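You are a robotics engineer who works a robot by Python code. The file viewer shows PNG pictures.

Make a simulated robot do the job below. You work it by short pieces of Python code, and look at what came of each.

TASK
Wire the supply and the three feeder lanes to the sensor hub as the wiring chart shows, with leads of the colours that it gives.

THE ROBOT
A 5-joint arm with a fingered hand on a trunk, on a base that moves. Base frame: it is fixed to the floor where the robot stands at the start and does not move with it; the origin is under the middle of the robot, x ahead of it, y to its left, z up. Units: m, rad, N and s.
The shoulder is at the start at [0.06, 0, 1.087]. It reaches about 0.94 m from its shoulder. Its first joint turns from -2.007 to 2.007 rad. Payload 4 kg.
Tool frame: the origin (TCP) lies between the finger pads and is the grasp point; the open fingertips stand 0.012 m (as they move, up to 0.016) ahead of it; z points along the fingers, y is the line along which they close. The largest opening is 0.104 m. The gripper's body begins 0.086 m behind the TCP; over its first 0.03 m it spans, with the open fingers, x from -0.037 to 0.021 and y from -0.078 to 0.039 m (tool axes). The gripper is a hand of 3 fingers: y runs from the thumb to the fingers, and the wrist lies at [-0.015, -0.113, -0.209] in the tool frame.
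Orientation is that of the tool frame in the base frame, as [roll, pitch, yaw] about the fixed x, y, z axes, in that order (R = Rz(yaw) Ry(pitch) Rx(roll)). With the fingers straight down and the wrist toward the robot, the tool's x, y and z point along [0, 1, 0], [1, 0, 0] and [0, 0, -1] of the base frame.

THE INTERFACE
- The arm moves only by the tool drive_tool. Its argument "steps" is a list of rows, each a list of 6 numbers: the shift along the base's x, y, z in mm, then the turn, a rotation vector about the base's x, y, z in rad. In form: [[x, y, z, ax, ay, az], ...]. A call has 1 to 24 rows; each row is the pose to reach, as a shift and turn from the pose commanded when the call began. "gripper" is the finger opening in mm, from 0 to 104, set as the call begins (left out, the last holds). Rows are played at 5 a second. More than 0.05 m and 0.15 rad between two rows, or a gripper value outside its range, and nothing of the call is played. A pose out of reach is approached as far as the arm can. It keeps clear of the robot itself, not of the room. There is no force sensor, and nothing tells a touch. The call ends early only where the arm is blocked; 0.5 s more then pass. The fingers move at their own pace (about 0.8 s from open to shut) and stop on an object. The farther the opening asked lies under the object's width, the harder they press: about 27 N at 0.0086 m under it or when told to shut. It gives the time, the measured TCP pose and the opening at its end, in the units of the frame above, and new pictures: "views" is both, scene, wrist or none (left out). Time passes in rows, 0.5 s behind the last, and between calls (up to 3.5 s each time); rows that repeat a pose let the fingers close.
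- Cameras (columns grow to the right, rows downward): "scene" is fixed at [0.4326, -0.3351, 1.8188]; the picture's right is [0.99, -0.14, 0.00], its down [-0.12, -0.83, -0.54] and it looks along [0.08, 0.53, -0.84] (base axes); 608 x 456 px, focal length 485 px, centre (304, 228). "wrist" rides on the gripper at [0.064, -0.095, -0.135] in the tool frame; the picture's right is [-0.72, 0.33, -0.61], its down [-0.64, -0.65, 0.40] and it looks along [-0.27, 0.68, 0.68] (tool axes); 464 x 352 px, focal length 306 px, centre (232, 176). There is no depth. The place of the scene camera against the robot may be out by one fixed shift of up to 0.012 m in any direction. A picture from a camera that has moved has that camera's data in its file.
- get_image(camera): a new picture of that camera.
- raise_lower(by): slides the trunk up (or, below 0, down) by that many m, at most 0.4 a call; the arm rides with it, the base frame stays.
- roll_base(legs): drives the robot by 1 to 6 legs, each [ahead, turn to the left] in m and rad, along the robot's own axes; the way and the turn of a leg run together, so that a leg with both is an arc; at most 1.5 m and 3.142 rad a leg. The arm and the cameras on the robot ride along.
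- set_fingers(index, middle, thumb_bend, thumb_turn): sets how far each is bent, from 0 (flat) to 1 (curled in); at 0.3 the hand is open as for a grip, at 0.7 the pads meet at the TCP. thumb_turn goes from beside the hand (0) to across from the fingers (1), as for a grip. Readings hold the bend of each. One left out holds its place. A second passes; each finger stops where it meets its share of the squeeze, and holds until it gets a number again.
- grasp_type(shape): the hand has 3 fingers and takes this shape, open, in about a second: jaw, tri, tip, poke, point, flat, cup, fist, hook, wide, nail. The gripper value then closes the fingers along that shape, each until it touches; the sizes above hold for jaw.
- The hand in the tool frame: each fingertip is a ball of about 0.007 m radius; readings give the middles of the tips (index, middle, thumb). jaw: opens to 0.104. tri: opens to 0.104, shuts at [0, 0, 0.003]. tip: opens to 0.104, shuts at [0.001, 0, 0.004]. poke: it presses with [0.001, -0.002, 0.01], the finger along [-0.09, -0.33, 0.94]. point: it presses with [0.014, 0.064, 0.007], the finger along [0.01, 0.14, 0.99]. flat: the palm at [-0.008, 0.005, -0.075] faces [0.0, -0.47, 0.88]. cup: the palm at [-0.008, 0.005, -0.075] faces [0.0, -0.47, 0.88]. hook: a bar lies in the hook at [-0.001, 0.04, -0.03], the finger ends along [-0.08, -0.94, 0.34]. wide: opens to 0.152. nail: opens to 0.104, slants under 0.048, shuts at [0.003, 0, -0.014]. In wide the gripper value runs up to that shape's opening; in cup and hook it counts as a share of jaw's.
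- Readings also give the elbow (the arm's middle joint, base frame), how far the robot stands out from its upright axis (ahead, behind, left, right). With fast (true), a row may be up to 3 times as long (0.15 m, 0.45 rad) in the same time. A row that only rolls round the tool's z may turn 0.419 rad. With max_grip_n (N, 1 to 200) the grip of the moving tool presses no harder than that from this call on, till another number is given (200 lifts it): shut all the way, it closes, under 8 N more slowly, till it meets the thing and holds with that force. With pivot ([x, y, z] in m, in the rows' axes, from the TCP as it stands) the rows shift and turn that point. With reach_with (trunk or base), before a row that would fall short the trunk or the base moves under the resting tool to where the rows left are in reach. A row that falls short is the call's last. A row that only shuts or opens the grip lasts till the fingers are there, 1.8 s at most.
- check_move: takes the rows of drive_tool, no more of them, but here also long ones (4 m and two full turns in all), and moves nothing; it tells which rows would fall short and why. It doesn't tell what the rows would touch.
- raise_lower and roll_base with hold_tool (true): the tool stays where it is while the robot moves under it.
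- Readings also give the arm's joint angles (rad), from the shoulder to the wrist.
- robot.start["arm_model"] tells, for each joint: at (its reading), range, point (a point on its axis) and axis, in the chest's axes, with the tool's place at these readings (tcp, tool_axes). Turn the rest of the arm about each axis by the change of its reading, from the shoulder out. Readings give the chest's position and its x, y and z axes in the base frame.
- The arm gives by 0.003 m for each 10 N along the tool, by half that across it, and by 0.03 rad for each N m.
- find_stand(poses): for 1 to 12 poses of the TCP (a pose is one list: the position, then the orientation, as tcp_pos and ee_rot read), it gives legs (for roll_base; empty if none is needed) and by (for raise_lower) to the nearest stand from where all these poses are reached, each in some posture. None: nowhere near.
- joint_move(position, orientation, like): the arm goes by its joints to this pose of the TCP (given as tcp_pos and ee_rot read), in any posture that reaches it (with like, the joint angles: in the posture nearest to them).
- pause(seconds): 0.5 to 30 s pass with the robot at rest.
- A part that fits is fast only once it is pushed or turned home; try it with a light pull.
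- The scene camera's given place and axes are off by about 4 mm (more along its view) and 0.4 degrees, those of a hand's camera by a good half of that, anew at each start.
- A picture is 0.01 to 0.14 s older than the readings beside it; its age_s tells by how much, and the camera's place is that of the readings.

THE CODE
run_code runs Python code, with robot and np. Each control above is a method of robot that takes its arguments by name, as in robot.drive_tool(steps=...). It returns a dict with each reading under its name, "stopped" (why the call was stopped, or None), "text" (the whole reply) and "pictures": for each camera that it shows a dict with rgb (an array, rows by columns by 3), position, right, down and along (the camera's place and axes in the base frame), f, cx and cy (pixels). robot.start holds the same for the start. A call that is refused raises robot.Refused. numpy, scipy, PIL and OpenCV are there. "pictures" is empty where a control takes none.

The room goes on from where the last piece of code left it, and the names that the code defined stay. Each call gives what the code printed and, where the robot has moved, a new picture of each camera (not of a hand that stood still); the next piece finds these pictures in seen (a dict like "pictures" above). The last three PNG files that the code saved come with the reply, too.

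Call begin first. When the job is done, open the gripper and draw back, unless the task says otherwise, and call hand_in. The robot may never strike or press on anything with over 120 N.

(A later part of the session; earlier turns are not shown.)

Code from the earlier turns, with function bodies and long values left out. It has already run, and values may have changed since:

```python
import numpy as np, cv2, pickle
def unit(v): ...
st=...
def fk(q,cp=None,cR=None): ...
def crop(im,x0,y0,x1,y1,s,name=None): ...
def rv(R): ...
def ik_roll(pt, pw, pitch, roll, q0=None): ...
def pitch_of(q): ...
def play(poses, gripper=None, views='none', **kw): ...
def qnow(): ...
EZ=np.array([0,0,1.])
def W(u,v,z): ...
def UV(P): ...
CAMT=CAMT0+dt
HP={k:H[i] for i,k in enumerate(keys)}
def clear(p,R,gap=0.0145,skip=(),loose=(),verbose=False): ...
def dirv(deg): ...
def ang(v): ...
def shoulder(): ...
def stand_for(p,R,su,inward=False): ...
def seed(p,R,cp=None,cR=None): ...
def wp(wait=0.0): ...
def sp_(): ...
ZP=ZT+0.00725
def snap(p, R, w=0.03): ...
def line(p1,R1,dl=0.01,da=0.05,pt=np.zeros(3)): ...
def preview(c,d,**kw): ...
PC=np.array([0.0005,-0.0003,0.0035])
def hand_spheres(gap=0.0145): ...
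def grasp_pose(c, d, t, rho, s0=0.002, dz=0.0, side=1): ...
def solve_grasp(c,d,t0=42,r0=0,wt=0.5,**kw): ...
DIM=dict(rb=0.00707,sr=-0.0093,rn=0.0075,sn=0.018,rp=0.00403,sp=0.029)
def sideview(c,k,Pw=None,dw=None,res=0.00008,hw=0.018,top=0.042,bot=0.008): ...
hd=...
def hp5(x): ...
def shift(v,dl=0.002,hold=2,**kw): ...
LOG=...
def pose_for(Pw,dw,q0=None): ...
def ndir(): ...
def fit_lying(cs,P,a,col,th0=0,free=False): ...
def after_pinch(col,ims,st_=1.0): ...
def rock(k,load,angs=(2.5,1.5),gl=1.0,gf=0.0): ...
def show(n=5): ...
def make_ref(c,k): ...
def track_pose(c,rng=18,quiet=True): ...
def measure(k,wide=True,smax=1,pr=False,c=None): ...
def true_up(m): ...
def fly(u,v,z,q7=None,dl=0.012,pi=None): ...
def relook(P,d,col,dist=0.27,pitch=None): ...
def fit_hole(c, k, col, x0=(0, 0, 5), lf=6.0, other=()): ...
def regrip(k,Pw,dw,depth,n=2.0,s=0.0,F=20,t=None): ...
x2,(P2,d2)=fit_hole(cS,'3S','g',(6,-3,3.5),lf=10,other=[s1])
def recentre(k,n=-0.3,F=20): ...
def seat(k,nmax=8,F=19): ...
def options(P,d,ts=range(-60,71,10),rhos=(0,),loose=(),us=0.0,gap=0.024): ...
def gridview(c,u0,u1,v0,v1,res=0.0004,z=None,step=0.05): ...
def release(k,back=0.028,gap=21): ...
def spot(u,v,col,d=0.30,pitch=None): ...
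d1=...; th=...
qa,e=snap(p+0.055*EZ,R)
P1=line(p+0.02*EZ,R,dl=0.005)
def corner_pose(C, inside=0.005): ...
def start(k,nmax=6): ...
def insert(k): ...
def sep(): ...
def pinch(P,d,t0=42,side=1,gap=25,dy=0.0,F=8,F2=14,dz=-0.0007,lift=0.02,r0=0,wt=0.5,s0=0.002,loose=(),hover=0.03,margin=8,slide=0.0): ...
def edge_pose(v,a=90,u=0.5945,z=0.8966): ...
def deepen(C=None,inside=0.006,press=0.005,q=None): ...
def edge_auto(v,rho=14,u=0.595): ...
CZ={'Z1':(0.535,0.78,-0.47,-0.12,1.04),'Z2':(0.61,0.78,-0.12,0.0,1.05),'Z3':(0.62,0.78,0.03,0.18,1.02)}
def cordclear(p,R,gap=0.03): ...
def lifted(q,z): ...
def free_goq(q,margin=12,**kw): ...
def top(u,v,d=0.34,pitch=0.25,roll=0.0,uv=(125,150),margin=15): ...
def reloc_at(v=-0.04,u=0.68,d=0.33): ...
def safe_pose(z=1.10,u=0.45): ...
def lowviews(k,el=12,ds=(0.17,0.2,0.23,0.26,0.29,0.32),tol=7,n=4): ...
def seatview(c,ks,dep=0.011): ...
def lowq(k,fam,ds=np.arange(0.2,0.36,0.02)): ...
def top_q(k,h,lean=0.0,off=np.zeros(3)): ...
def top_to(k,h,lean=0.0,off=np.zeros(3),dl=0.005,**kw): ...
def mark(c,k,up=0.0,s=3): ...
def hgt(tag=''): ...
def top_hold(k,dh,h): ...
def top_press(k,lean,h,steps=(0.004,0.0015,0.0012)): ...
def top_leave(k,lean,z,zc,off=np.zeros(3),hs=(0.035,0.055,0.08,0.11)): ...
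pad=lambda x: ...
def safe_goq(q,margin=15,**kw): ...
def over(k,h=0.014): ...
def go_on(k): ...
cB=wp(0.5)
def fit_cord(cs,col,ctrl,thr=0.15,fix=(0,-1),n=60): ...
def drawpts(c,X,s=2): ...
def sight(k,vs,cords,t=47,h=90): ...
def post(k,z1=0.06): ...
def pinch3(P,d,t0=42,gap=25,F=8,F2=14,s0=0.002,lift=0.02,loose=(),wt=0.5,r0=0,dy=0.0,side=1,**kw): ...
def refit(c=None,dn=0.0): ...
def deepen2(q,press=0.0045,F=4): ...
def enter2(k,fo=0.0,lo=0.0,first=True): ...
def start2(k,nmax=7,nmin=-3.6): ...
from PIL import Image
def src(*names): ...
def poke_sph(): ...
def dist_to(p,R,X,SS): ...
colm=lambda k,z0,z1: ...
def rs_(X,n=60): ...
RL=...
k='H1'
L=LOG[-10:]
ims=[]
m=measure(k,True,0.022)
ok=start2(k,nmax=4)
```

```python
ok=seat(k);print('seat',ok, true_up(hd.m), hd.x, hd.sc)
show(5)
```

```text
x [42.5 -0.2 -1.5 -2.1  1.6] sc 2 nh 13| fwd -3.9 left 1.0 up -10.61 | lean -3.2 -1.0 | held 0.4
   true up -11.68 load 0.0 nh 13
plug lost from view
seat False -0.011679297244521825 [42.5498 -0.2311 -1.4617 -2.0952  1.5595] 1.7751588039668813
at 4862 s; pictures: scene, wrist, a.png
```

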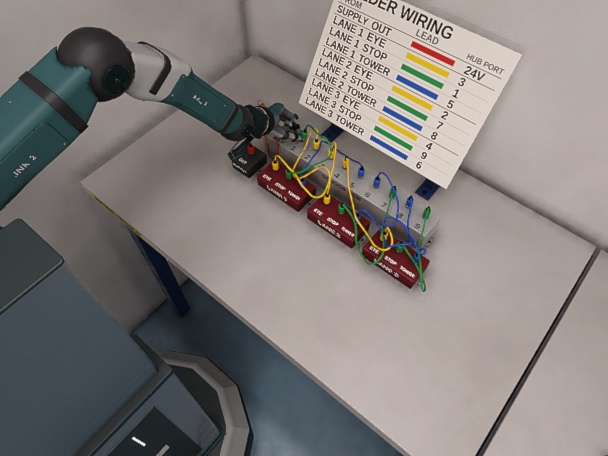

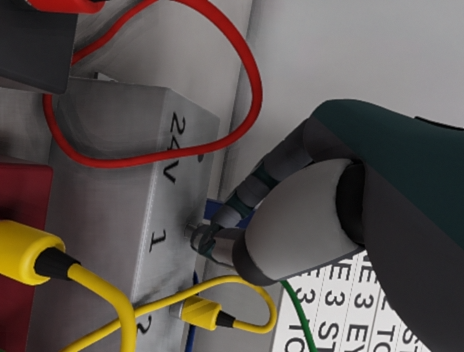

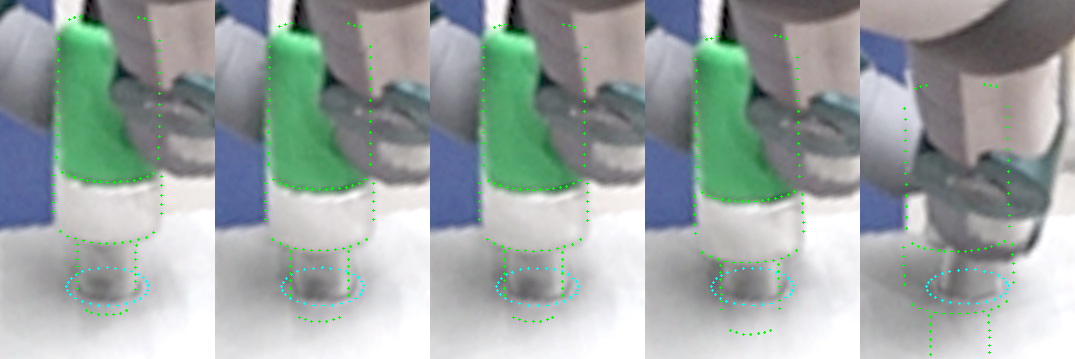

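```python
print(sep(),st.tips)
n=unit(ndir()*[1,1,0]);print(ang(n));R=st.CR.copy();p=st.Cp.copy()
c0=wp()
q,e=snap(p+0.007*n+0.003*EZ,R);play(line(*fk(q),dl=0.002))
play([(st.Cp,st.CR)]*5,gripper=21);c=wp(0.5);track_pose(c);hd.c=c;print(sep(),c['nh'])
x,(Pw,dw)=fit_hole(c,k,'g',(0,0,4.7),lf=5)
hd.ims=[sideview(c,k,Pw,dw,res=0.00014,hw=0.015,top=0.04,bot=0.01)];show(1)
Image.fromarray(np.hstack([crop(x_['rgb'],150,180,290,300,5) for x_ in (c0,c)])).save('b.png')
```

```text
16.1 [[ 0.0014  0.0086  0.0032]
 [-0.0093 -0.0045 -0.0531]
 [ 0.0056 -0.0075  0.0027]]
132.37229173790428
35.2 16
in hole: top leans fwd 3.3 left -5.7 depth 4.5 off -0.1 sc 16
at 4866 s; pictures: scene, wrist, a.png, b.png
```

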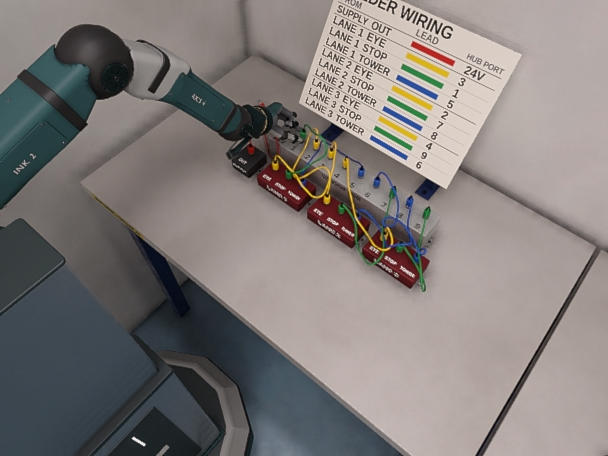

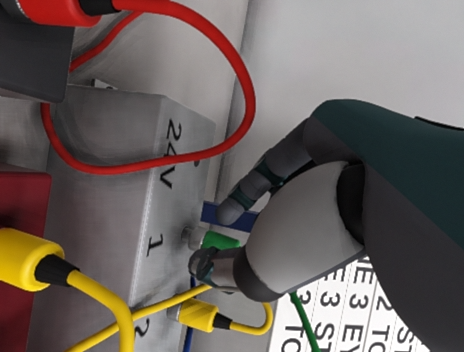

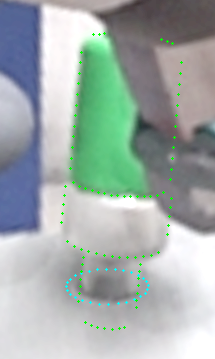

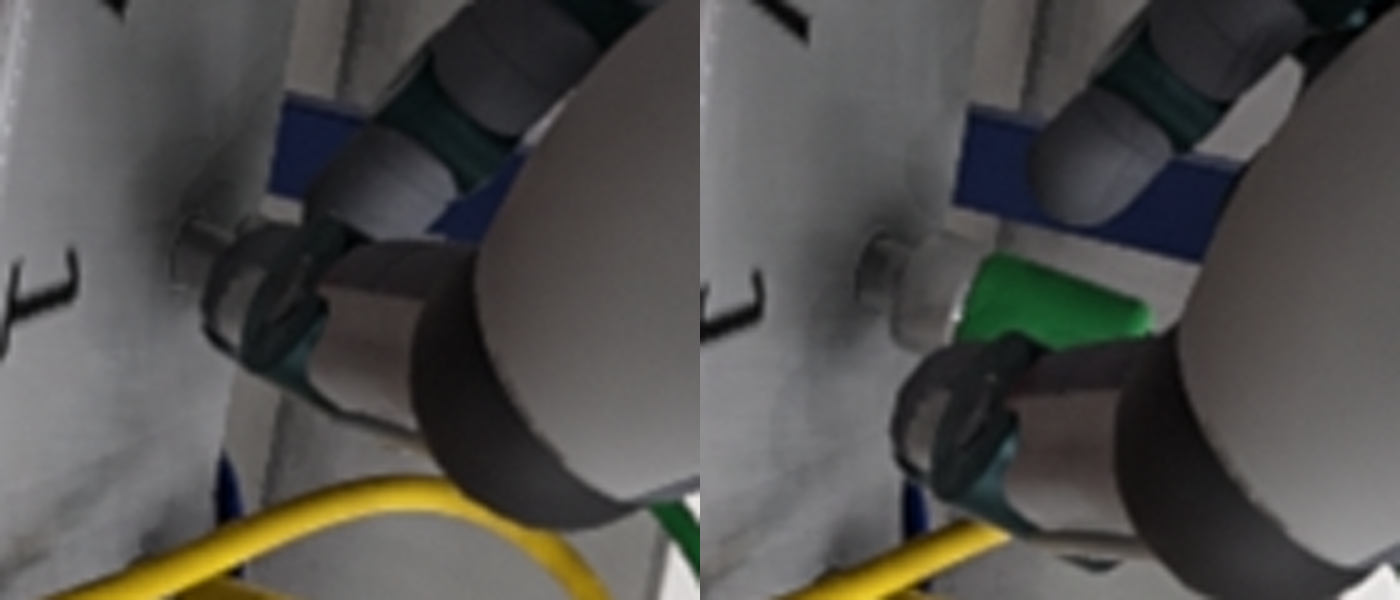

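```python
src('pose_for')
play([(st.Cp,st.CR)]*4,gripper=25)
hd.x=np.array([43.5,-3.0,0,0,0.3]);hd.P,hd.d=hp5(hd.x)
b=hd.c['Tp']-hd.c['Cp'];q=pose_for(Pw-b,dw,qnow());p_,R_=fk(q);print(np.round(UV(p_-st.Cp)*1e3,1),q-qnow())
play(line(p_,R_,dl=0.002,da=0.02,pt=PC)+[(p_,R_)]);c=wp(0.5);track_pose(c);hd.c=c;print(sep(),c['nh'])
x,(Pw,dw)=fit_hole(c,k,'g',(3,-5,4.5),lf=5)
hd.ims.append(sideview(c,k,Pw,dw,res=0.00014,hw=0.015,top=0.04,bot=0.01));show(3)
s=sp_();crop(s['rgb'],270,110,340,170,12,'b.png')
```

```text
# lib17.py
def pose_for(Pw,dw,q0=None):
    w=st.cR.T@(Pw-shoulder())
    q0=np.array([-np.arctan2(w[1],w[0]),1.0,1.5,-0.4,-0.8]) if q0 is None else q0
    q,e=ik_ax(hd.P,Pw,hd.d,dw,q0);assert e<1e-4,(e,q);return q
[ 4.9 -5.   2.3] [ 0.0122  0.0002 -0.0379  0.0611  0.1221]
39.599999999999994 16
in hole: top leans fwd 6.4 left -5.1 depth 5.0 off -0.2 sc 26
at 4869 s; pictures: scene, wrist, a.png, b.png
```

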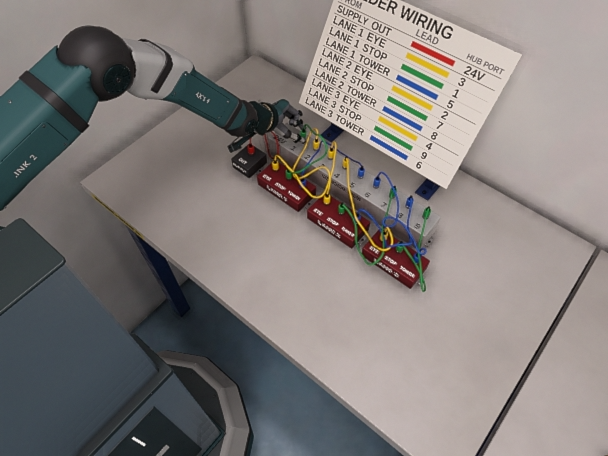

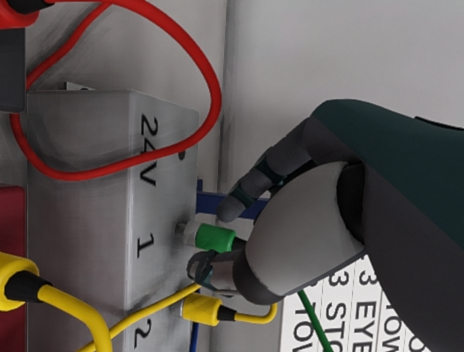

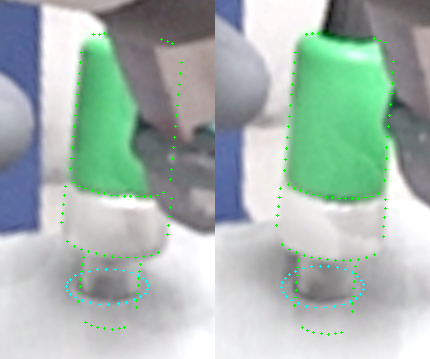

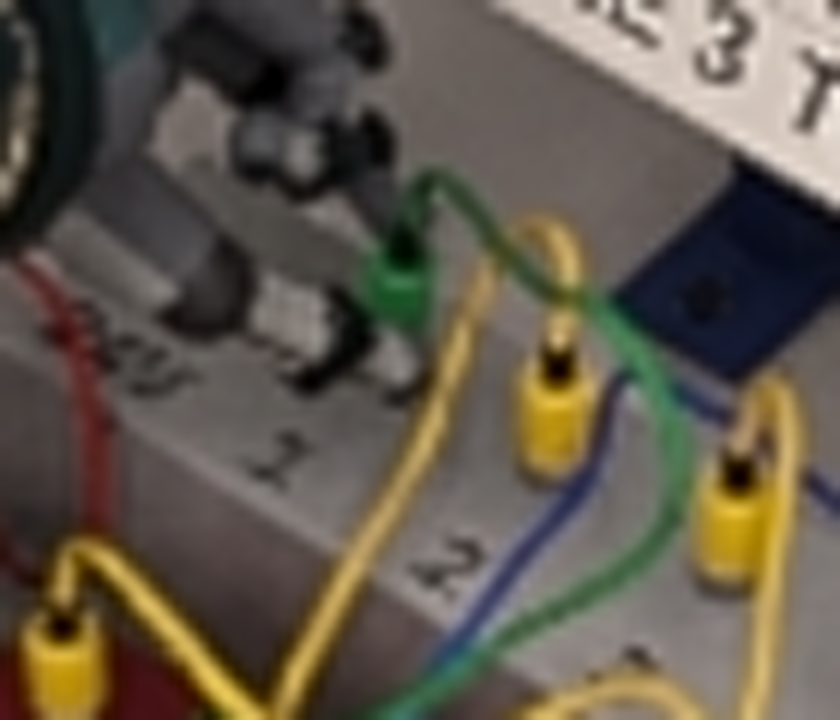

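```python
m=regrip(k,Pw,dw,0.0046,n=1.2,s=0.0,F=15,t=43.5);print(true_up(m),sep(),st.tips[[0,2]])
show(4)
```

```text
x [44.2  2.7  0.3 -1.2  0.1] sc 19 nh 17| fwd -2.8 left -0.1 up -4.12 | lean -6.7 3.8 | held 0.4
x [44.4  2.9  0.4 -1.3  0.1] sc 17 nh 14| fwd -2.3 left -0.0 up -4.17 | lean -0.0 -1.5 | held 0.2
-0.004964169514597239 22.3 [[ 0.0011  0.0098  0.0036]
 [ 0.0004 -0.0125  0.0031]]
at 4874 s; pictures: scene, wrist, a.png
```

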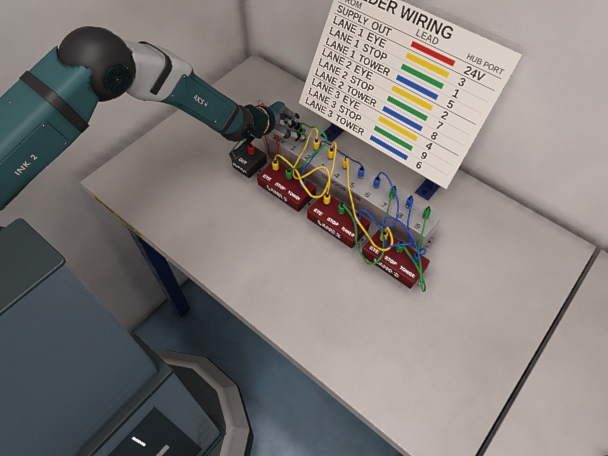

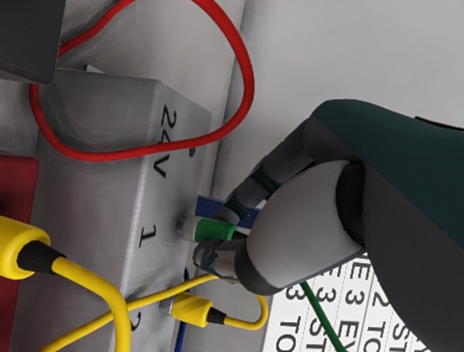

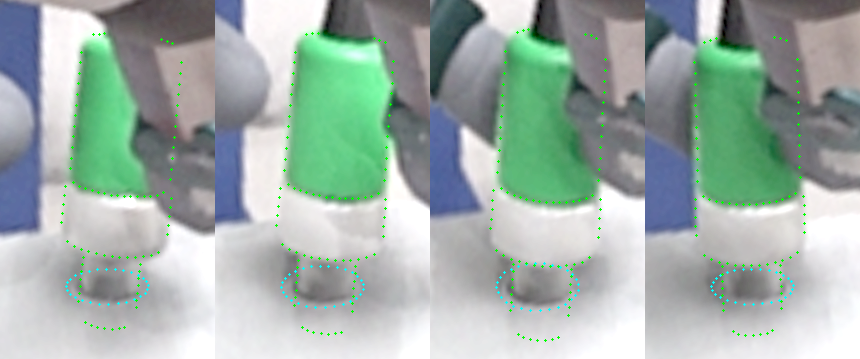

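```python
hd.ims=[]
for ld in (0.002,0.003,0.0035):
    m=rock(k,ld,(1.8,1.2));print(sep(),st.tips[[0,2]].tolist())
    if not (hd.sc>9 and 0.8<hd.x[1]<4.3 and hd.x[2]<5): break
show(5)
```

```text
x [44.2  3.5  1.4 -1.1  0.1] sc 17 nh 14| fwd -2.4 left 0.6 up -4.79 | lean -0.2 0.6 | held 1.8
   true up -5.59 load 1.4 nh 14
22.3 [[0.0011, 0.0098, 0.0036], [0.0004, -0.0125, 0.0031]]
x [44.3  3.9  1.8 -2.1  0.2] sc 12 nh 13| fwd -3.3 left 0.2 up -5.78 | lean -0.8 -1.0 | held 3.0
   true up -6.86 load 2.6 nh 13
21.1 [[0.0011, 0.0098, 0.0036], [0.0002, -0.0113, 0.002]]
x [44.2  4.2  2.5 -2.   0.2] sc 12 nh 13| fwd -3.5 left 0.9 up -6.02 | lean -0.7 0.3 | held 4.0
   true up -7.14 load 3.5 nh 13
22.4 [[0.0008, 0.0111, 0.0039], [0.0002, -0.0113, 0.002]]
at 4888 s; pictures: scene, wrist, a.png
```

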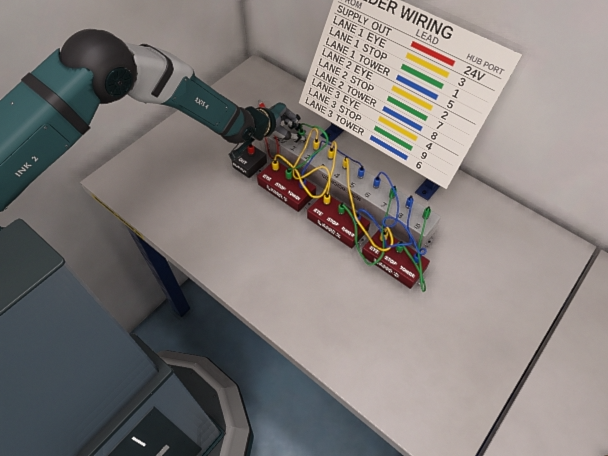

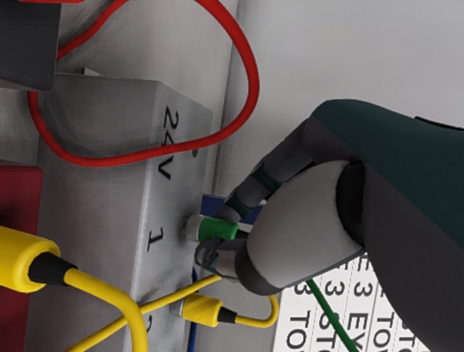

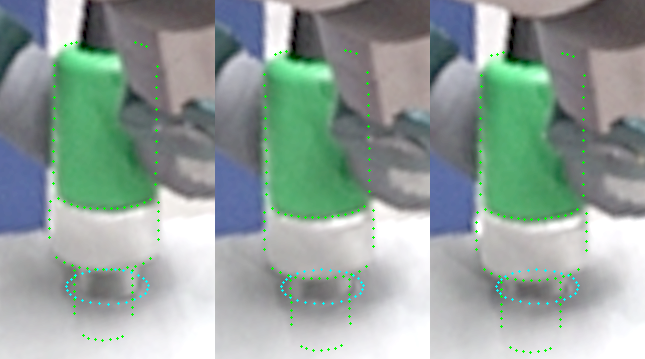

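```python
hd.ims=[]
m=recentre(k,n=0.2,F=20)
for ld in (0.0035,0.004,0.004,0.0045):
    m=rock(k,ld,(2.2,1.4));print(sep())
    if not (hd.sc>9 and -0.3<hd.x[1]<4.0 and hd.x[2]<5) or true_up(m)<-0.0102: break
show(6)
```

```text
in hole: top leans fwd -0.9 left 0.4 depth 7.2 off 0.2 sc 27
x [44.4  1.8  0.6 -0.7 -0.6] sc 18 nh 13| fwd -1.9 left 0.2 up -6.32 | lean 0.5 -0.9 | held 0.4
x [44.5  1.9  0.8 -0.1 -0.6] sc 17 nh 14| fwd -2.3 left 0.7 up -6.10 | lean 0.2 0.0 | held 0.4
x [44.3  2.3  1.8 -1.4 -0.7] sc 13 nh 13| fwd -1.6 left 0.8 up -6.56 | lean -0.7 -0.7 | held 3.5
   true up -7.05 load 3.0 nh 13
21.8
x [44.5  1.6  1.4 -1.5 -0.6] sc 11 nh 13| fwd -1.2 left 0.0 up -8.52 | lean -0.7 -0.4 | held 3.9
   true up -8.85 load 3.5 nh 13
21.9
x [44.2  1.8  1.2 -1.9 -0.6] sc 11 nh 13| fwd -1.5 left 0.1 up -10.53 | lean -0.9 -0.0 | held 3.6
   true up -10.96 load 3.1 nh 13
21.9
at 4906 s; pictures: scene, wrist, a.png
```

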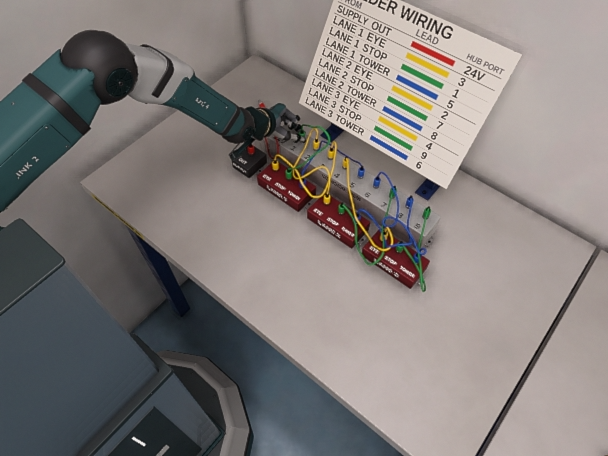

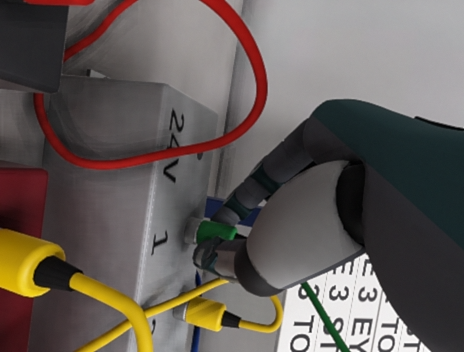

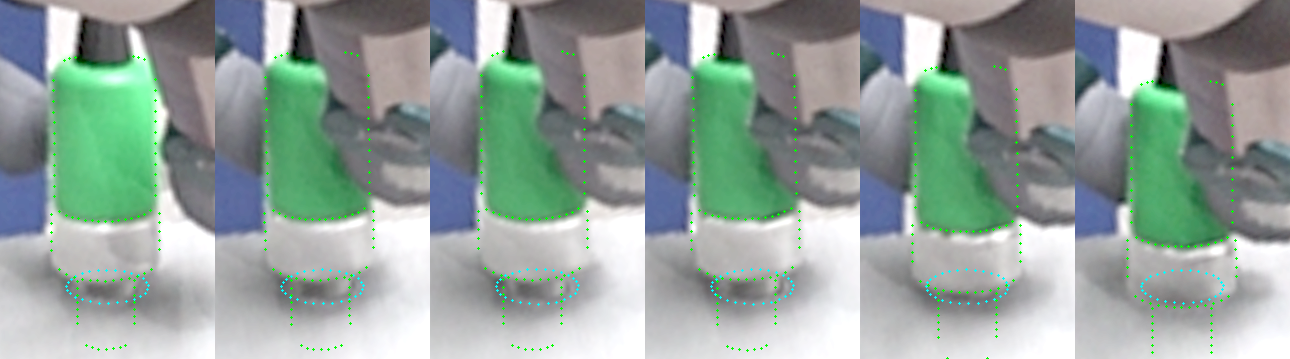

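```python
hd.ims=[];U_=[]
for ld in (0.0048,0.0052):
    m=rock(k,ld,(1.5,1.0));U_.append(true_up(m))
shift((hd.bias[2]-hd.b0+0.003)*EZ,dl=0.0015);m=measure(k,True,0.018);u2=true_up(m);pull=hd.b0-hd.bias[2];hd.ims.append(m['im'])
shift(-(pull+0.0045)*EZ,dl=0.002);m=measure(k,True,0.018);u3=true_up(m);hd.ims.append(m['im'])
print(np.round(np.array(U_)*1e3,2),'under pull %.2f (%.1f) after %.2f'%(u2*1e3,pull*1e3,u3*1e3),sep())
if U_[-1]<-0.0102 and u2<U_[-1]+0.0007 and u3<-0.0101 and hd.sc>8: release(k);print('released',sep())
show(6)
```

```text
x [44.4  1.8  1.8 -1.1 -0.7] sc 11 nh 13| fwd -1.6 left 0.2 up -10.59 | lean -0.3 0.5 | held 5.6
   true up -11.09 load 5.1 nh 13
x [44.2  1.8  2.3 -1.4 -0.7] sc 10 nh 12| fwd -1.7 left -0.3 up -10.65 | lean -0.6 -0.3 | held 6.2
   true up -11.15 load 5.7 nh 12
x [44.4  1.9  0.  -1.4 -0.6] sc 11 nh 13| fwd -1.9 left -0.2 up -10.43 | lean -0.7 -0.5 | held -0.1
x [44.4  1.7  1.3 -1.5 -0.6] sc 11 nh 13| fwd -1.7 left 0.1 up -10.30 | lean -0.6 -0.4 | held 3.8
[-11.09 -11.15] under pull -11.03 (0.5) after -10.83 22.0
released 37.8
at 4924 s; pictures: scene, wrist, a.png
```

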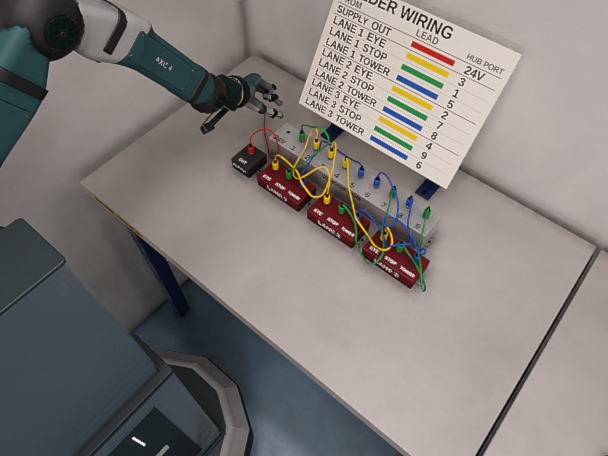

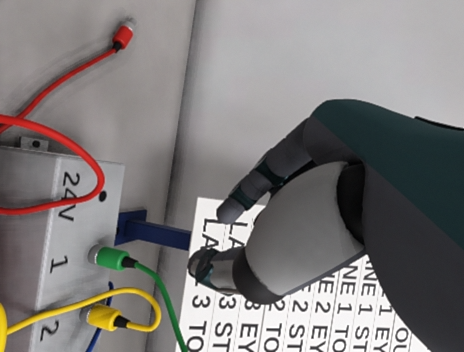

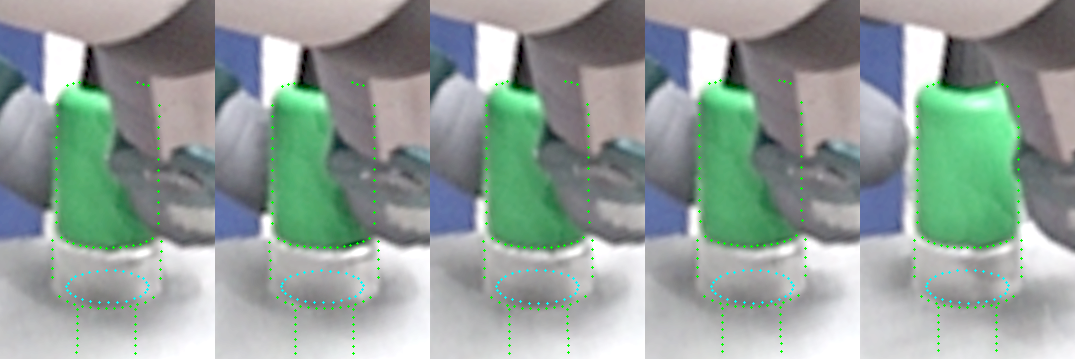

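```python
cH=wp(0.5);track_pose(cH)
hd.x=np.array([45,-2,0,0,1.0]);hd.P,hd.d=hp5(hd.x)
GL=rs_(np.array([HP['H1']+0.037*EZ,W(0.7295,-0.004,0.975),W(0.728,-0.02,0.99),W(0.72,-0.05,1.01)]),20)
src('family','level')
qh=corner_pose(np.array([0.7525,0.070,0.9256]),-0.006);p,R=fk(qh);HS=hand_spheres(0.0145)
print(qh,clear(p,R,0.0145),dist_to(p,R,GL,HS),dist_to(p,R,RL,HS),UV(p+R@CAMT))
P,d=spot(0.796,0.198,'r')
Image.fromarray(gridview(hd.ct,0.58,0.88,0.0,0.36,res=0.0004)).save('a.png')
```

```text
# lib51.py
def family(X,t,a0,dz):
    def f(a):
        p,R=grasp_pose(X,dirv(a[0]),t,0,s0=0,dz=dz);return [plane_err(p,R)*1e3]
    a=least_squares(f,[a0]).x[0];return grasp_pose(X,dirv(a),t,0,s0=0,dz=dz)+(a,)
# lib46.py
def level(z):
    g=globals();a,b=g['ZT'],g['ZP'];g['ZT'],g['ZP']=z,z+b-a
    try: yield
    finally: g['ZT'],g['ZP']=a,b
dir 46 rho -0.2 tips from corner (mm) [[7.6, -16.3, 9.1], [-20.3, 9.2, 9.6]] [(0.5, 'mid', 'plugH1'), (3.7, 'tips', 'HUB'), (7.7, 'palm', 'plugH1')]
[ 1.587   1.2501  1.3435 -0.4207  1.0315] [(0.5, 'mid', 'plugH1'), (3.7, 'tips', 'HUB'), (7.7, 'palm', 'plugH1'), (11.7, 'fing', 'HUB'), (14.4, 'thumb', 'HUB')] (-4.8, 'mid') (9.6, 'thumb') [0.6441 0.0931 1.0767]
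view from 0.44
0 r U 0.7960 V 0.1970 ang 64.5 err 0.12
at 4928 s; pictures: scene, wrist, a.png
```

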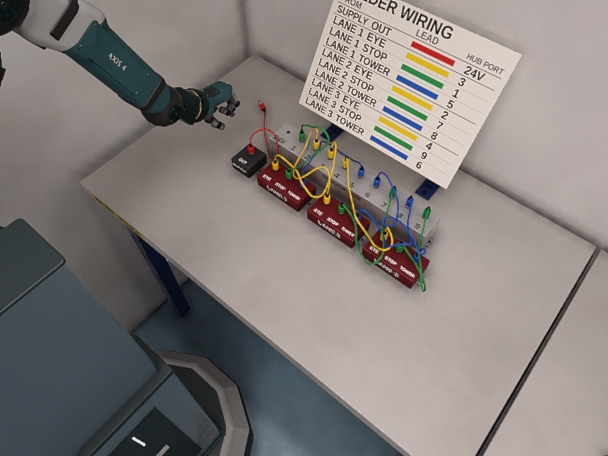

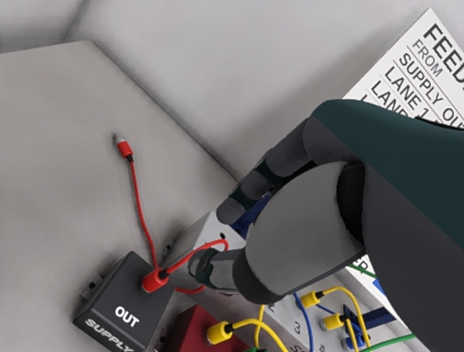

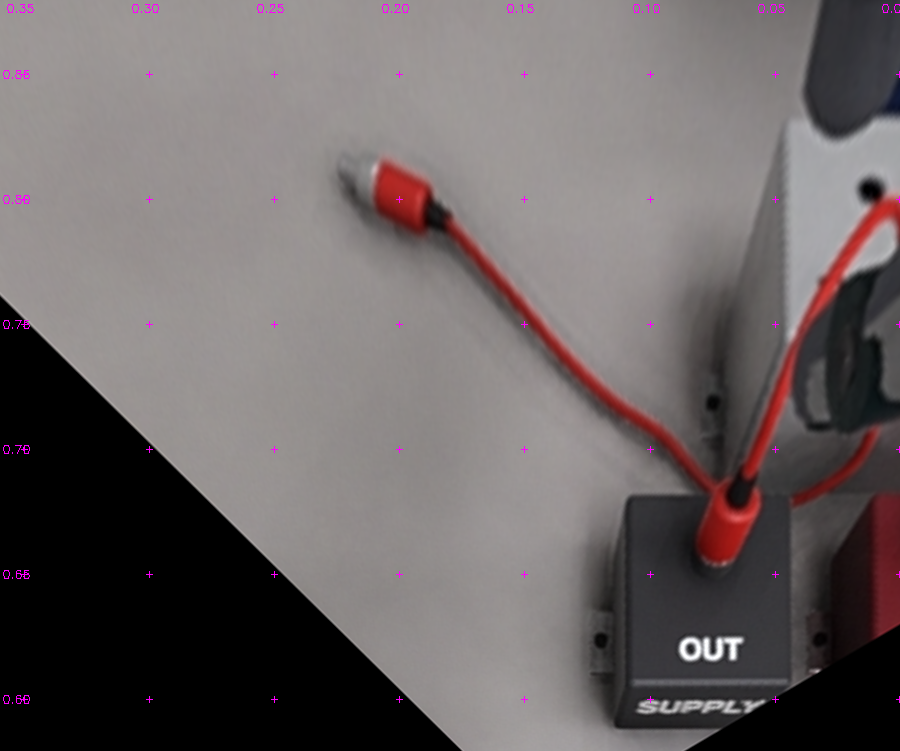

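```python
options(P,d,ts=range(20,55,5))
P,d,cA=relook(P,d,'r');d=unit(d*[1,1,0]);P=P*[1,1,0]+ZP*EZ
q=preview(P,d,t0=35);qa,e=snap(fk(q)[0]+0.05*EZ,fk(q)[1]);safe_goq(qa,dl=0.04,da=0.13,gripper=25,margin=8);safe_goq(q,margin=5);cB=wp(0.5)
P1,d1,e,th=fit_lying([cA,cB],P,ang(d),'r');print('two views',np.round(UV(P1-P)*1000,1),'ang %.1f tilt %.1f err %.2f'%(ang(d1),th,e))
P2,d2,e,th=fit_lying([cB],P,ang(d),'r');print('near view',np.round(UV(P2-P)*1000,1),'ang %.1f tilt %.1f err %.2f'%(ang(d2),th,e))
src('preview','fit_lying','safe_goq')
```

```text
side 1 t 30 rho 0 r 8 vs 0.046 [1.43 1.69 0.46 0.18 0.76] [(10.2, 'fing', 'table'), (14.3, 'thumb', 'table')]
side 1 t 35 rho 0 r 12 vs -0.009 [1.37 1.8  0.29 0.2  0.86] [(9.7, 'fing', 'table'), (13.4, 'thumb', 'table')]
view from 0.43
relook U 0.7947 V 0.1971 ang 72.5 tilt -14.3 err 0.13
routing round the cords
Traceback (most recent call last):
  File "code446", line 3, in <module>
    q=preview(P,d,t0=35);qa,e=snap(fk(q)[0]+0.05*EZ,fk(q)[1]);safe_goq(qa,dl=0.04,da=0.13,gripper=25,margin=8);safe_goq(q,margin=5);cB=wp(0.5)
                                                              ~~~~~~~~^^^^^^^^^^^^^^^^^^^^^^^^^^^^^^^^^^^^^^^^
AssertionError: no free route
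at 4930 s; pictures: scene, wrist
```

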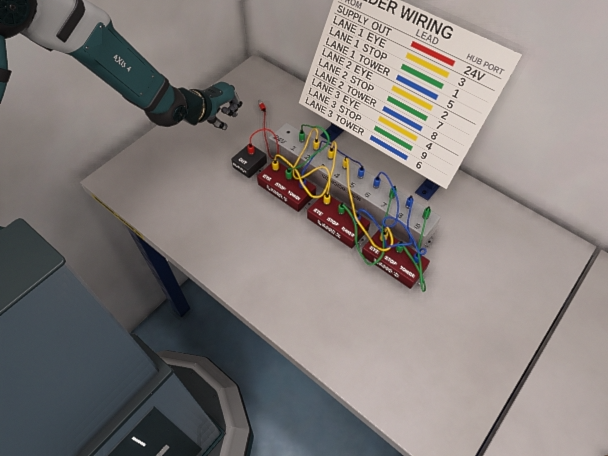

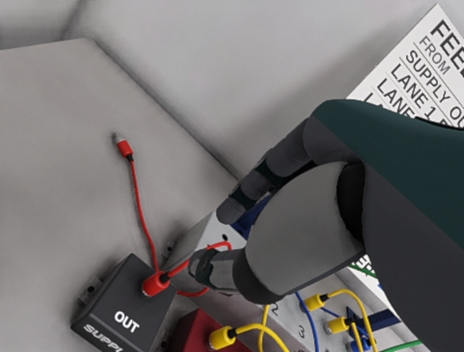

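```python
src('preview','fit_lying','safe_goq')
CZ['Z3']=(0.62,0.70,0.025,0.10,0.985);CZ['Z2']=(0.56,0.79,-0.12,0.015,1.04)
P=W(0.796,0.197,ZP);d=dirv(65)
q=preview(P,d,t0=32);print(q,UV(fk(q)[0]),cordclear(*fk(q)))
qa,e=snap(fk(q)[0]+0.05*EZ,fk(q)[1]);print(qa,e,cordclear(*fk(qa)),qnow())
```

```text
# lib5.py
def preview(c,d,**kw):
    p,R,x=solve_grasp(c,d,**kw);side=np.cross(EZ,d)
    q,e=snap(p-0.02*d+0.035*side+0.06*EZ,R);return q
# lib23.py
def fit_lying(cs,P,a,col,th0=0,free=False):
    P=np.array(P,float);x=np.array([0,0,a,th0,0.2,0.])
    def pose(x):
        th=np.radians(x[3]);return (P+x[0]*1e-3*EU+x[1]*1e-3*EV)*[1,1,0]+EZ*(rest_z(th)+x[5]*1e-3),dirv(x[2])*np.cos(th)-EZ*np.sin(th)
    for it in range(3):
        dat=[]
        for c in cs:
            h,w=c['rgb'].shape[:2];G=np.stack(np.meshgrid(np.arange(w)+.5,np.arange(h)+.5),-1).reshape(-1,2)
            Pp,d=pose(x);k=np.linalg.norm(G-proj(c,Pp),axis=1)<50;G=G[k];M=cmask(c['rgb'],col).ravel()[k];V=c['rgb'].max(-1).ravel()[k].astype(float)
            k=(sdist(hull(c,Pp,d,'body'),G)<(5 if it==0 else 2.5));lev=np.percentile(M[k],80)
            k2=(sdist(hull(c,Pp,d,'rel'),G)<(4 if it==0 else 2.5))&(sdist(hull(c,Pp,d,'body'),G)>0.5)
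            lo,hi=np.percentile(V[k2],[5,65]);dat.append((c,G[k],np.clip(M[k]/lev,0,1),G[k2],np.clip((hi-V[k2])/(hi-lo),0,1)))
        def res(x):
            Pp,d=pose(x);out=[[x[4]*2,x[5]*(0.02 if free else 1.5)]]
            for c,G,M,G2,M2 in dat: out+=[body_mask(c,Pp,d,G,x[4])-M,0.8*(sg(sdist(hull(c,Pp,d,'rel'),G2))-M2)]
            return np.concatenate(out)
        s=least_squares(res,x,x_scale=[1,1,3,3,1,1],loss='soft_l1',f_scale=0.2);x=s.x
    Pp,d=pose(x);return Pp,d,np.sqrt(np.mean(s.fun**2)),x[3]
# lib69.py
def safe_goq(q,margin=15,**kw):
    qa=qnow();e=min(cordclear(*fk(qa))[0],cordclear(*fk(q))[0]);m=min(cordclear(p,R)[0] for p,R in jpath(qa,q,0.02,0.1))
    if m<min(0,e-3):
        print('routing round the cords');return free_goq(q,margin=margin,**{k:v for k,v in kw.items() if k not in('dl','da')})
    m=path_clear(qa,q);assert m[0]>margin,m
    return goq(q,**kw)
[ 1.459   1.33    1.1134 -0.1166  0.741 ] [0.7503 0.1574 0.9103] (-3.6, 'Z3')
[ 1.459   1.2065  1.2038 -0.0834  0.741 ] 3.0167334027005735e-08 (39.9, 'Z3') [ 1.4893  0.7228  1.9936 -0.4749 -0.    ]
at 4930 s; pictures: none, as the robot has not moved
```

```python
p,R,x=solve_grasp(P,d,t0=32,wt=0.1,dz=-0.0003,s0=0.001);q,e=seed(p,R);print(x,q,e,pitch_of(q),clear(p,R,0.026),cordclear(p,R))
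qv,e=ik_roll(np.zeros(3),W(0.765,0.205,0.925),pitch_of(q),q[4],q);print(qv,e,clear(*fk(qv),0.026)[:2],cordclear(*fk(qv)))
qu=lifted(qv,1.04);safe_goq(qu,dl=0.04,da=0.13,gripper=25,margin=8);safe_goq(qv,margin=8);cB=wp(0.5)
P1,d1,e,th=fit_lying([cA,cB],P,ang(d),'r');print('two views',np.round(UV(P1-P)*1000,1),'ang %.1f tilt %.1f err %.2f'%(ang(d1),th,e))
P2,d2,e,th=fit_lying([cB],P,ang(d),'r');print('near view',np.round(UV(P2-P)*1000,1),'ang %.1f tilt %.1f err %.2f'%(ang(d2),th,e))
Image.fromarray(gridview(cB,0.72,0.85,0.12,0.26,res=0.0002,z=ZP)).save('a.png')
```

```text
[30.1974  0.012 ] [1.4186 1.6772 0.4954 0.1597 0.7685] 1.3864645508140966e-05 0.8093199693293359 [(-0.3, 'tips', 'table'), (10.6, 'fing', 'table'), (14.6, 'thumb', 'table'), (22.2, 'mid', 'table'), (30.7, 'palm', 'chart')] (6.1, 'Z3')
[ 1.4009  1.3613  0.9869 -0.0159  0.7685] 1.7300464391124196e-10 [(24.5, 'palm', 'chart'), (34.1, 'mid', 'chart')] (36.9, 'Z3')
two views [ 0.9  1.  -0.2] ang 63.0 tilt -1.7 err 0.18
near view [ 0.6  1.2 -0. ] ang 63.5 tilt -1.6 err 0.17
at 4934 s; pictures: scene, wrist, a.png
```

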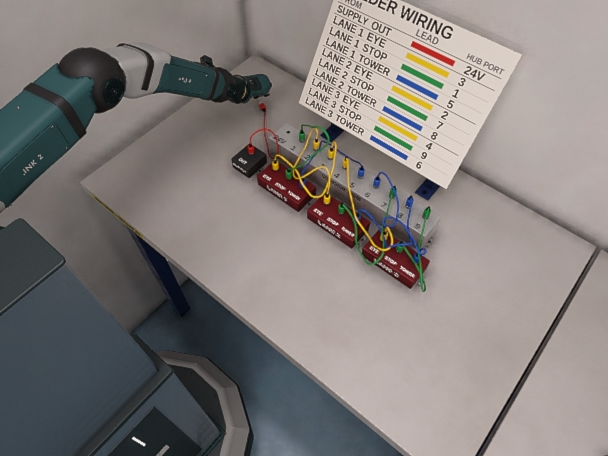

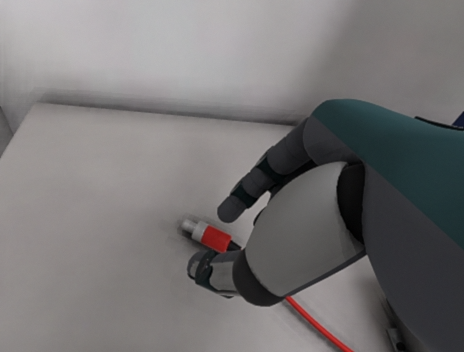

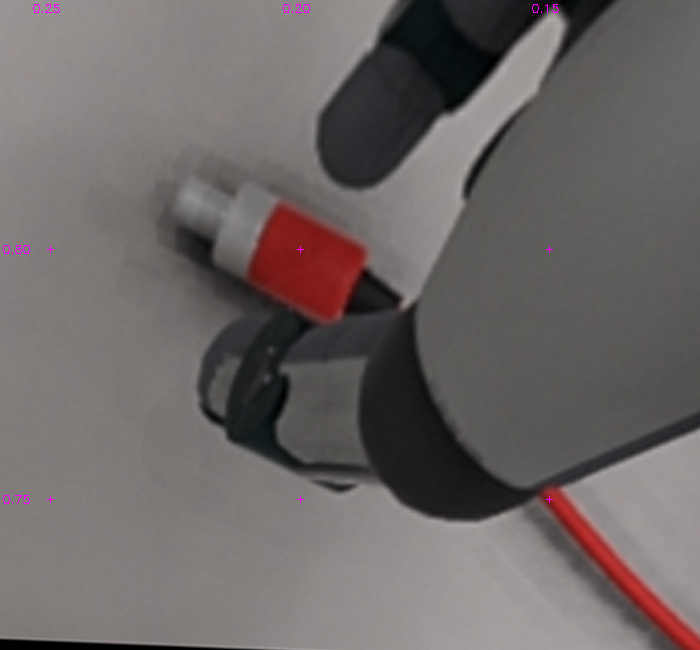

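```python
P=(P1+P2)/2*[1,1,0]+ZP*EZ;d=dirv(63.3)
p,R,x=solve_grasp(P,d,t0=30,wt=0.1,dz=-0.0003,s0=0.001)
for h in (0,0.03,0.06): print(h,snap(p+h*EZ,R)[1],clear(*fk(snap(p+h*EZ,R)[0]),0.032)[:4])
ims=pinch(P,d,t0=30,side=1,gap=25,wt=0.1,F2=16,s0=0.001);hd.dt=st.CR.T@d
after_pinch('r',ims,2)
```

```text
0 4.47471154584216e-06 [(-0.3, 'tips', 'table'), (10.4, 'fing', 'table'), (14.3, 'thumb', 'table'), (21.1, 'mid', 'table')]
0.03 4.4992245156912205e-06 [(16.1, 'palm', 'chart'), (28.3, 'mid', 'chart'), (29.7, 'tips', 'table'), (40.4, 'fing', 'table')]
0.06 4.523737878158616e-06 [(12.4, 'palm', 'chart'), (23.3, 'mid', 'chart'), (43.4, 'fing', 'chart'), (50.4, 'wrist', 'chart')]
t,rho [32.4 -0. ] q [1.42 1.67 0.53 0.11 0.81] e 0.0000 [(-0.3, 'tips', 'table'), (10.4, 'fing', 'table'), (14.3, 'thumb', 'table')]
sep [38.3 40.9 42.1 23.1] held up 1.9 1.4
lifted sep 23.0
in hand [33.2 -2.2  2.5 -0.8 -0.5] sc 22 prior t 32.4 y -0.5
at 4943 s; pictures: scene, wrist, a.png
```

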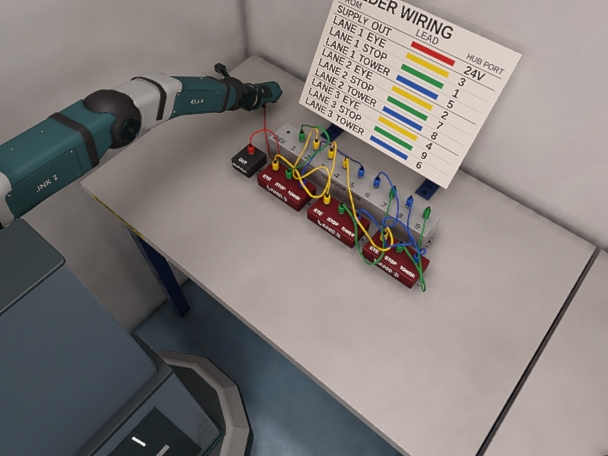

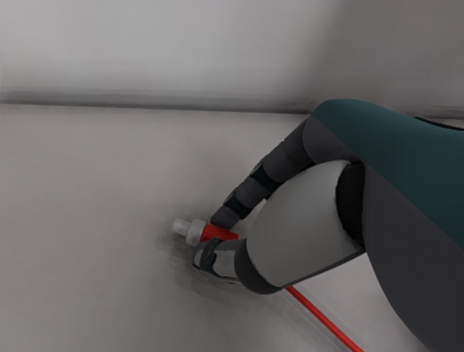

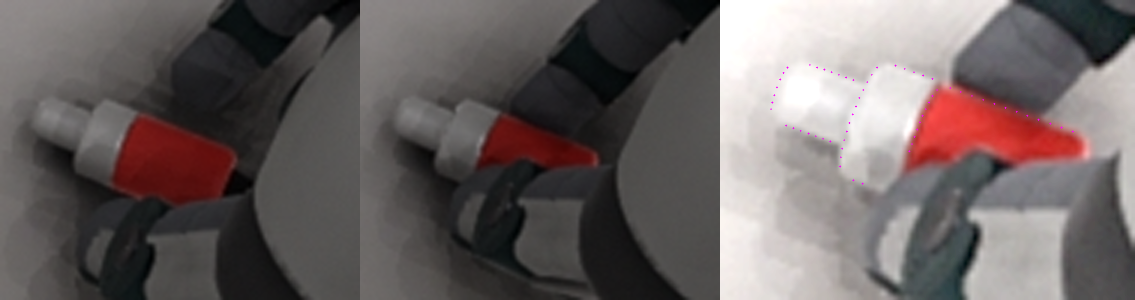

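```python
def sc_(s): return crop(s['rgb'],200,70,320,190,4)
pi0=pitch_of(qnow());ims=[]
for u,v,z in ((0.785,0.24,0.90),(0.775,0.28,0.915),(0.755,0.305,0.93)):
    fly(u,v,z,pi=pi0+0.1,dl=0.008);s=sp_();ims.append(sc_(s));print(sep(),clear(st.p,st.R)[:2],ang(st.R@hd.dt),np.linalg.norm(st.p-0.019*(st.R@hd.dt)-HP['S']-0.037*EZ))
Image.fromarray(np.hstack(ims)).save('a.png')
```

```text
23.0 [(26.5, 'tips', 'table'), (39.3, 'thumb', 'table')] 66.58266804108014 0.20229501976538622
23.5 [(42.2, 'tips', 'table'), (55.1, 'thumb', 'table')] 69.49061281010343 0.22358359060872213
23.5 [(56.9, 'tips', 'table'), (64.3, 'cam', 'wall')] 71.64967969526344 0.23361495930041143
at 4948 s; pictures: scene, wrist, a.png
```

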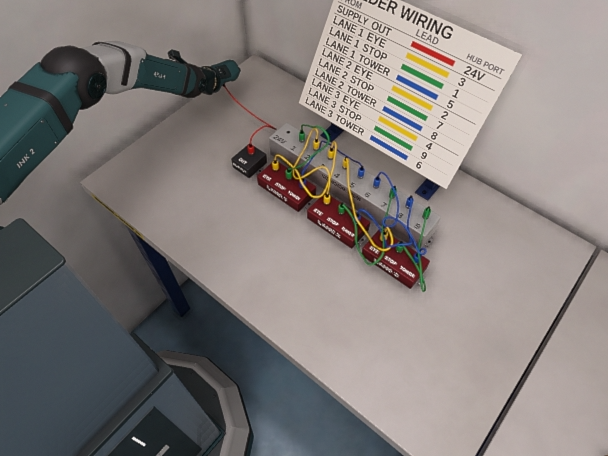

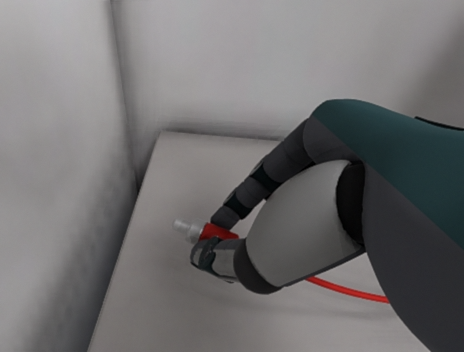

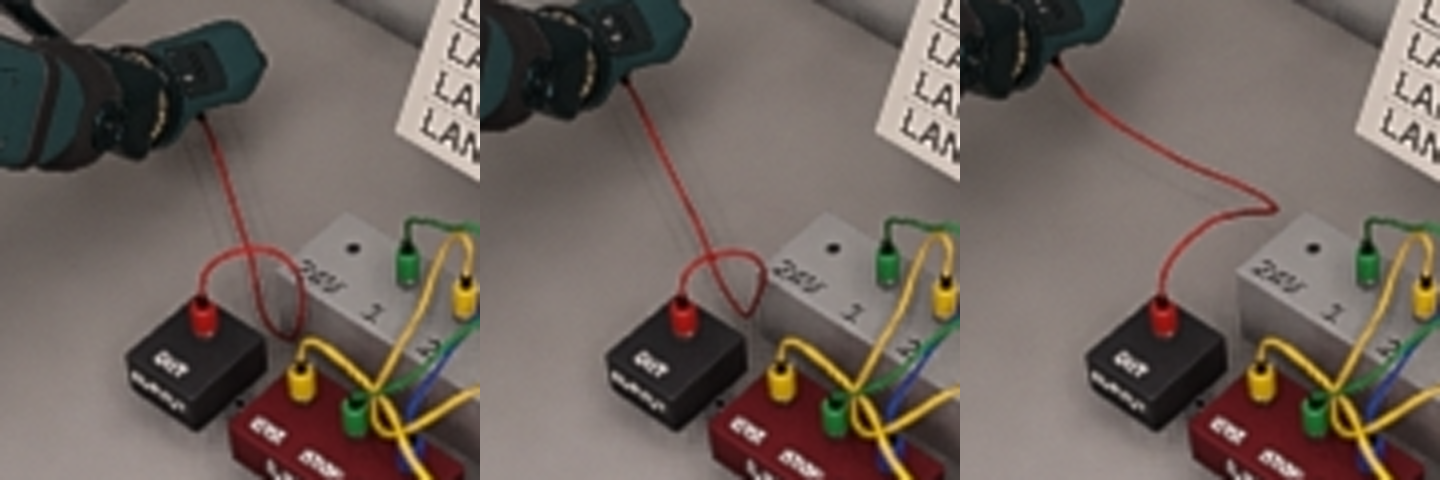

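```python
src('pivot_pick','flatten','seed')
def feas(u,v,a,t=48):
    p,R=grasp_pose(W(u,v,ZP),dirv(a),t,0,dz=-0.0007,s0=0);vs,r=stand_for(p,R,0.0)
    if not -1<vs<0.1: return None
    cp=W(0,vs,shoulder()[2])-st.cR@np.array([0.06,0,0]);q,e=seed(p,R,cp,st.cR)
    if e>0.001 or q[2]<0.55: return None
    return vs,[x for x in clear(p,R,0.026) if x[2]!='table'][:1]
for u in (0.66,0.69,0.72,0.75):
    for v in (0.20,0.24,0.28):
        o=[(a,feas(u,v,a)) for a in range(50,100,5)];o=[(a,round(f[0],2),f[1][0][0] if f[1] else '') for a,f in o if f];print(u,v,o)
```

```text
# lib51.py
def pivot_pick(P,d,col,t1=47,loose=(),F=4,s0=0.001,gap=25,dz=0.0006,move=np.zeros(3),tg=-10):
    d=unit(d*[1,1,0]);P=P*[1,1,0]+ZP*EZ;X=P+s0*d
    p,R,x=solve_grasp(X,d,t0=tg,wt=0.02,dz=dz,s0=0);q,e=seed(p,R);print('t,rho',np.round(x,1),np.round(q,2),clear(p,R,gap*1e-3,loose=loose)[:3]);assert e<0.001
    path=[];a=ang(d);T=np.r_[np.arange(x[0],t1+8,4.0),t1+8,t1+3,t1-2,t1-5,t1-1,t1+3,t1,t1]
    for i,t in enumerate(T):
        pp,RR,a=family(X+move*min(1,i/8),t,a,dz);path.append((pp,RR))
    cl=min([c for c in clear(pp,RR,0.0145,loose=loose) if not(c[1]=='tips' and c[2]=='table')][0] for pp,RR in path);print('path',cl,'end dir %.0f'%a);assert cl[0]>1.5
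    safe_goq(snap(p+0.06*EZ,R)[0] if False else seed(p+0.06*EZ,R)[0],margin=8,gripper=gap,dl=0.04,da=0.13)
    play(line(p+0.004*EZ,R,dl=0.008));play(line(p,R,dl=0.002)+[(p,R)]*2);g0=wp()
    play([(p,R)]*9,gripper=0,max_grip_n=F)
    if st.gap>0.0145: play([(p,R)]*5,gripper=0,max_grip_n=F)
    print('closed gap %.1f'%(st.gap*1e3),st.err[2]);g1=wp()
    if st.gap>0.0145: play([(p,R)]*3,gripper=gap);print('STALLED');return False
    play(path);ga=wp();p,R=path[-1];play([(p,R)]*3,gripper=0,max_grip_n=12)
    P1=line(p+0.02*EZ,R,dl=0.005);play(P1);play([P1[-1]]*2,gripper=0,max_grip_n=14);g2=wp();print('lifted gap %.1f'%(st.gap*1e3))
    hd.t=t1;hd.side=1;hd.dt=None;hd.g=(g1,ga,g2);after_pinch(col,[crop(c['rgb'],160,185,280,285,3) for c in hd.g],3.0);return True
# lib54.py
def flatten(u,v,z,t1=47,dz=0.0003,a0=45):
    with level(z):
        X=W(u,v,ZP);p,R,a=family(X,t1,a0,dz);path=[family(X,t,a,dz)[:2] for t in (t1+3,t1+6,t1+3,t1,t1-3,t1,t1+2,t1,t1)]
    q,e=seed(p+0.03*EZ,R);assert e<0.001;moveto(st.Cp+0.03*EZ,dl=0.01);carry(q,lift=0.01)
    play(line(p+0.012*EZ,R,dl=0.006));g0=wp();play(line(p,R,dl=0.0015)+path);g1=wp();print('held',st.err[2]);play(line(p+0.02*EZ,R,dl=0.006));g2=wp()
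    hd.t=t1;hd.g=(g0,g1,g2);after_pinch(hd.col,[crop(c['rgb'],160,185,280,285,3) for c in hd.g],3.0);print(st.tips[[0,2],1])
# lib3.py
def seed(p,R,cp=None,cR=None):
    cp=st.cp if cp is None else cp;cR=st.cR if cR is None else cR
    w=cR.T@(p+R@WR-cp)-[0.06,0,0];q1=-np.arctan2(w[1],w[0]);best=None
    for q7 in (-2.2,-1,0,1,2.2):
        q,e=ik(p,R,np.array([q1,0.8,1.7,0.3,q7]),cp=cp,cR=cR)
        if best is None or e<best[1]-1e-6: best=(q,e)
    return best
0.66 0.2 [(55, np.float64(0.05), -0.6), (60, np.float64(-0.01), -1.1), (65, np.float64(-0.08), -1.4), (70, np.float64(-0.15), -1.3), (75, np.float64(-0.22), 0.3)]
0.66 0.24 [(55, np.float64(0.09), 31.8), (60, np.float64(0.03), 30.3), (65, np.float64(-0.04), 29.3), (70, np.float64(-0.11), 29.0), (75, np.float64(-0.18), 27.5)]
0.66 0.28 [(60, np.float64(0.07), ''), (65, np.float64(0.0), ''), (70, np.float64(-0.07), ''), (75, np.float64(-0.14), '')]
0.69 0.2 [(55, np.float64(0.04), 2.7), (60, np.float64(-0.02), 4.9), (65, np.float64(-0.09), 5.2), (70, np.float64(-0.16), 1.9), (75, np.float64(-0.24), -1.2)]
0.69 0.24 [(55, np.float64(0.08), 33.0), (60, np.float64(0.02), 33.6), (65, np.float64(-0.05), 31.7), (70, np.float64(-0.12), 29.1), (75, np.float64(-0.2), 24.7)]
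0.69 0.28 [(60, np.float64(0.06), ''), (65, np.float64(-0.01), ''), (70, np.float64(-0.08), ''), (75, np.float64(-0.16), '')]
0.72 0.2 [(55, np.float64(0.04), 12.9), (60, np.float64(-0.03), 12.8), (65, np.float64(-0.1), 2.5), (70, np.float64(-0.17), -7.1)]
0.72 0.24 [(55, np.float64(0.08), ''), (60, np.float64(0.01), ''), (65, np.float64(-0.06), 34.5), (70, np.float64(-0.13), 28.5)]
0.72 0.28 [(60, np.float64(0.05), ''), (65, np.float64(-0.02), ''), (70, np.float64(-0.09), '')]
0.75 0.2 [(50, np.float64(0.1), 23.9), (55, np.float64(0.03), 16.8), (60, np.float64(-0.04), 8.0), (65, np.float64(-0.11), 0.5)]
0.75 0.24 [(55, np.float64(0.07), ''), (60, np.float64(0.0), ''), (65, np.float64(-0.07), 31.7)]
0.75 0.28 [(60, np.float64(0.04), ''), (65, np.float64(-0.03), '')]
at 4948 s; pictures: none, as the robot has not moved
```

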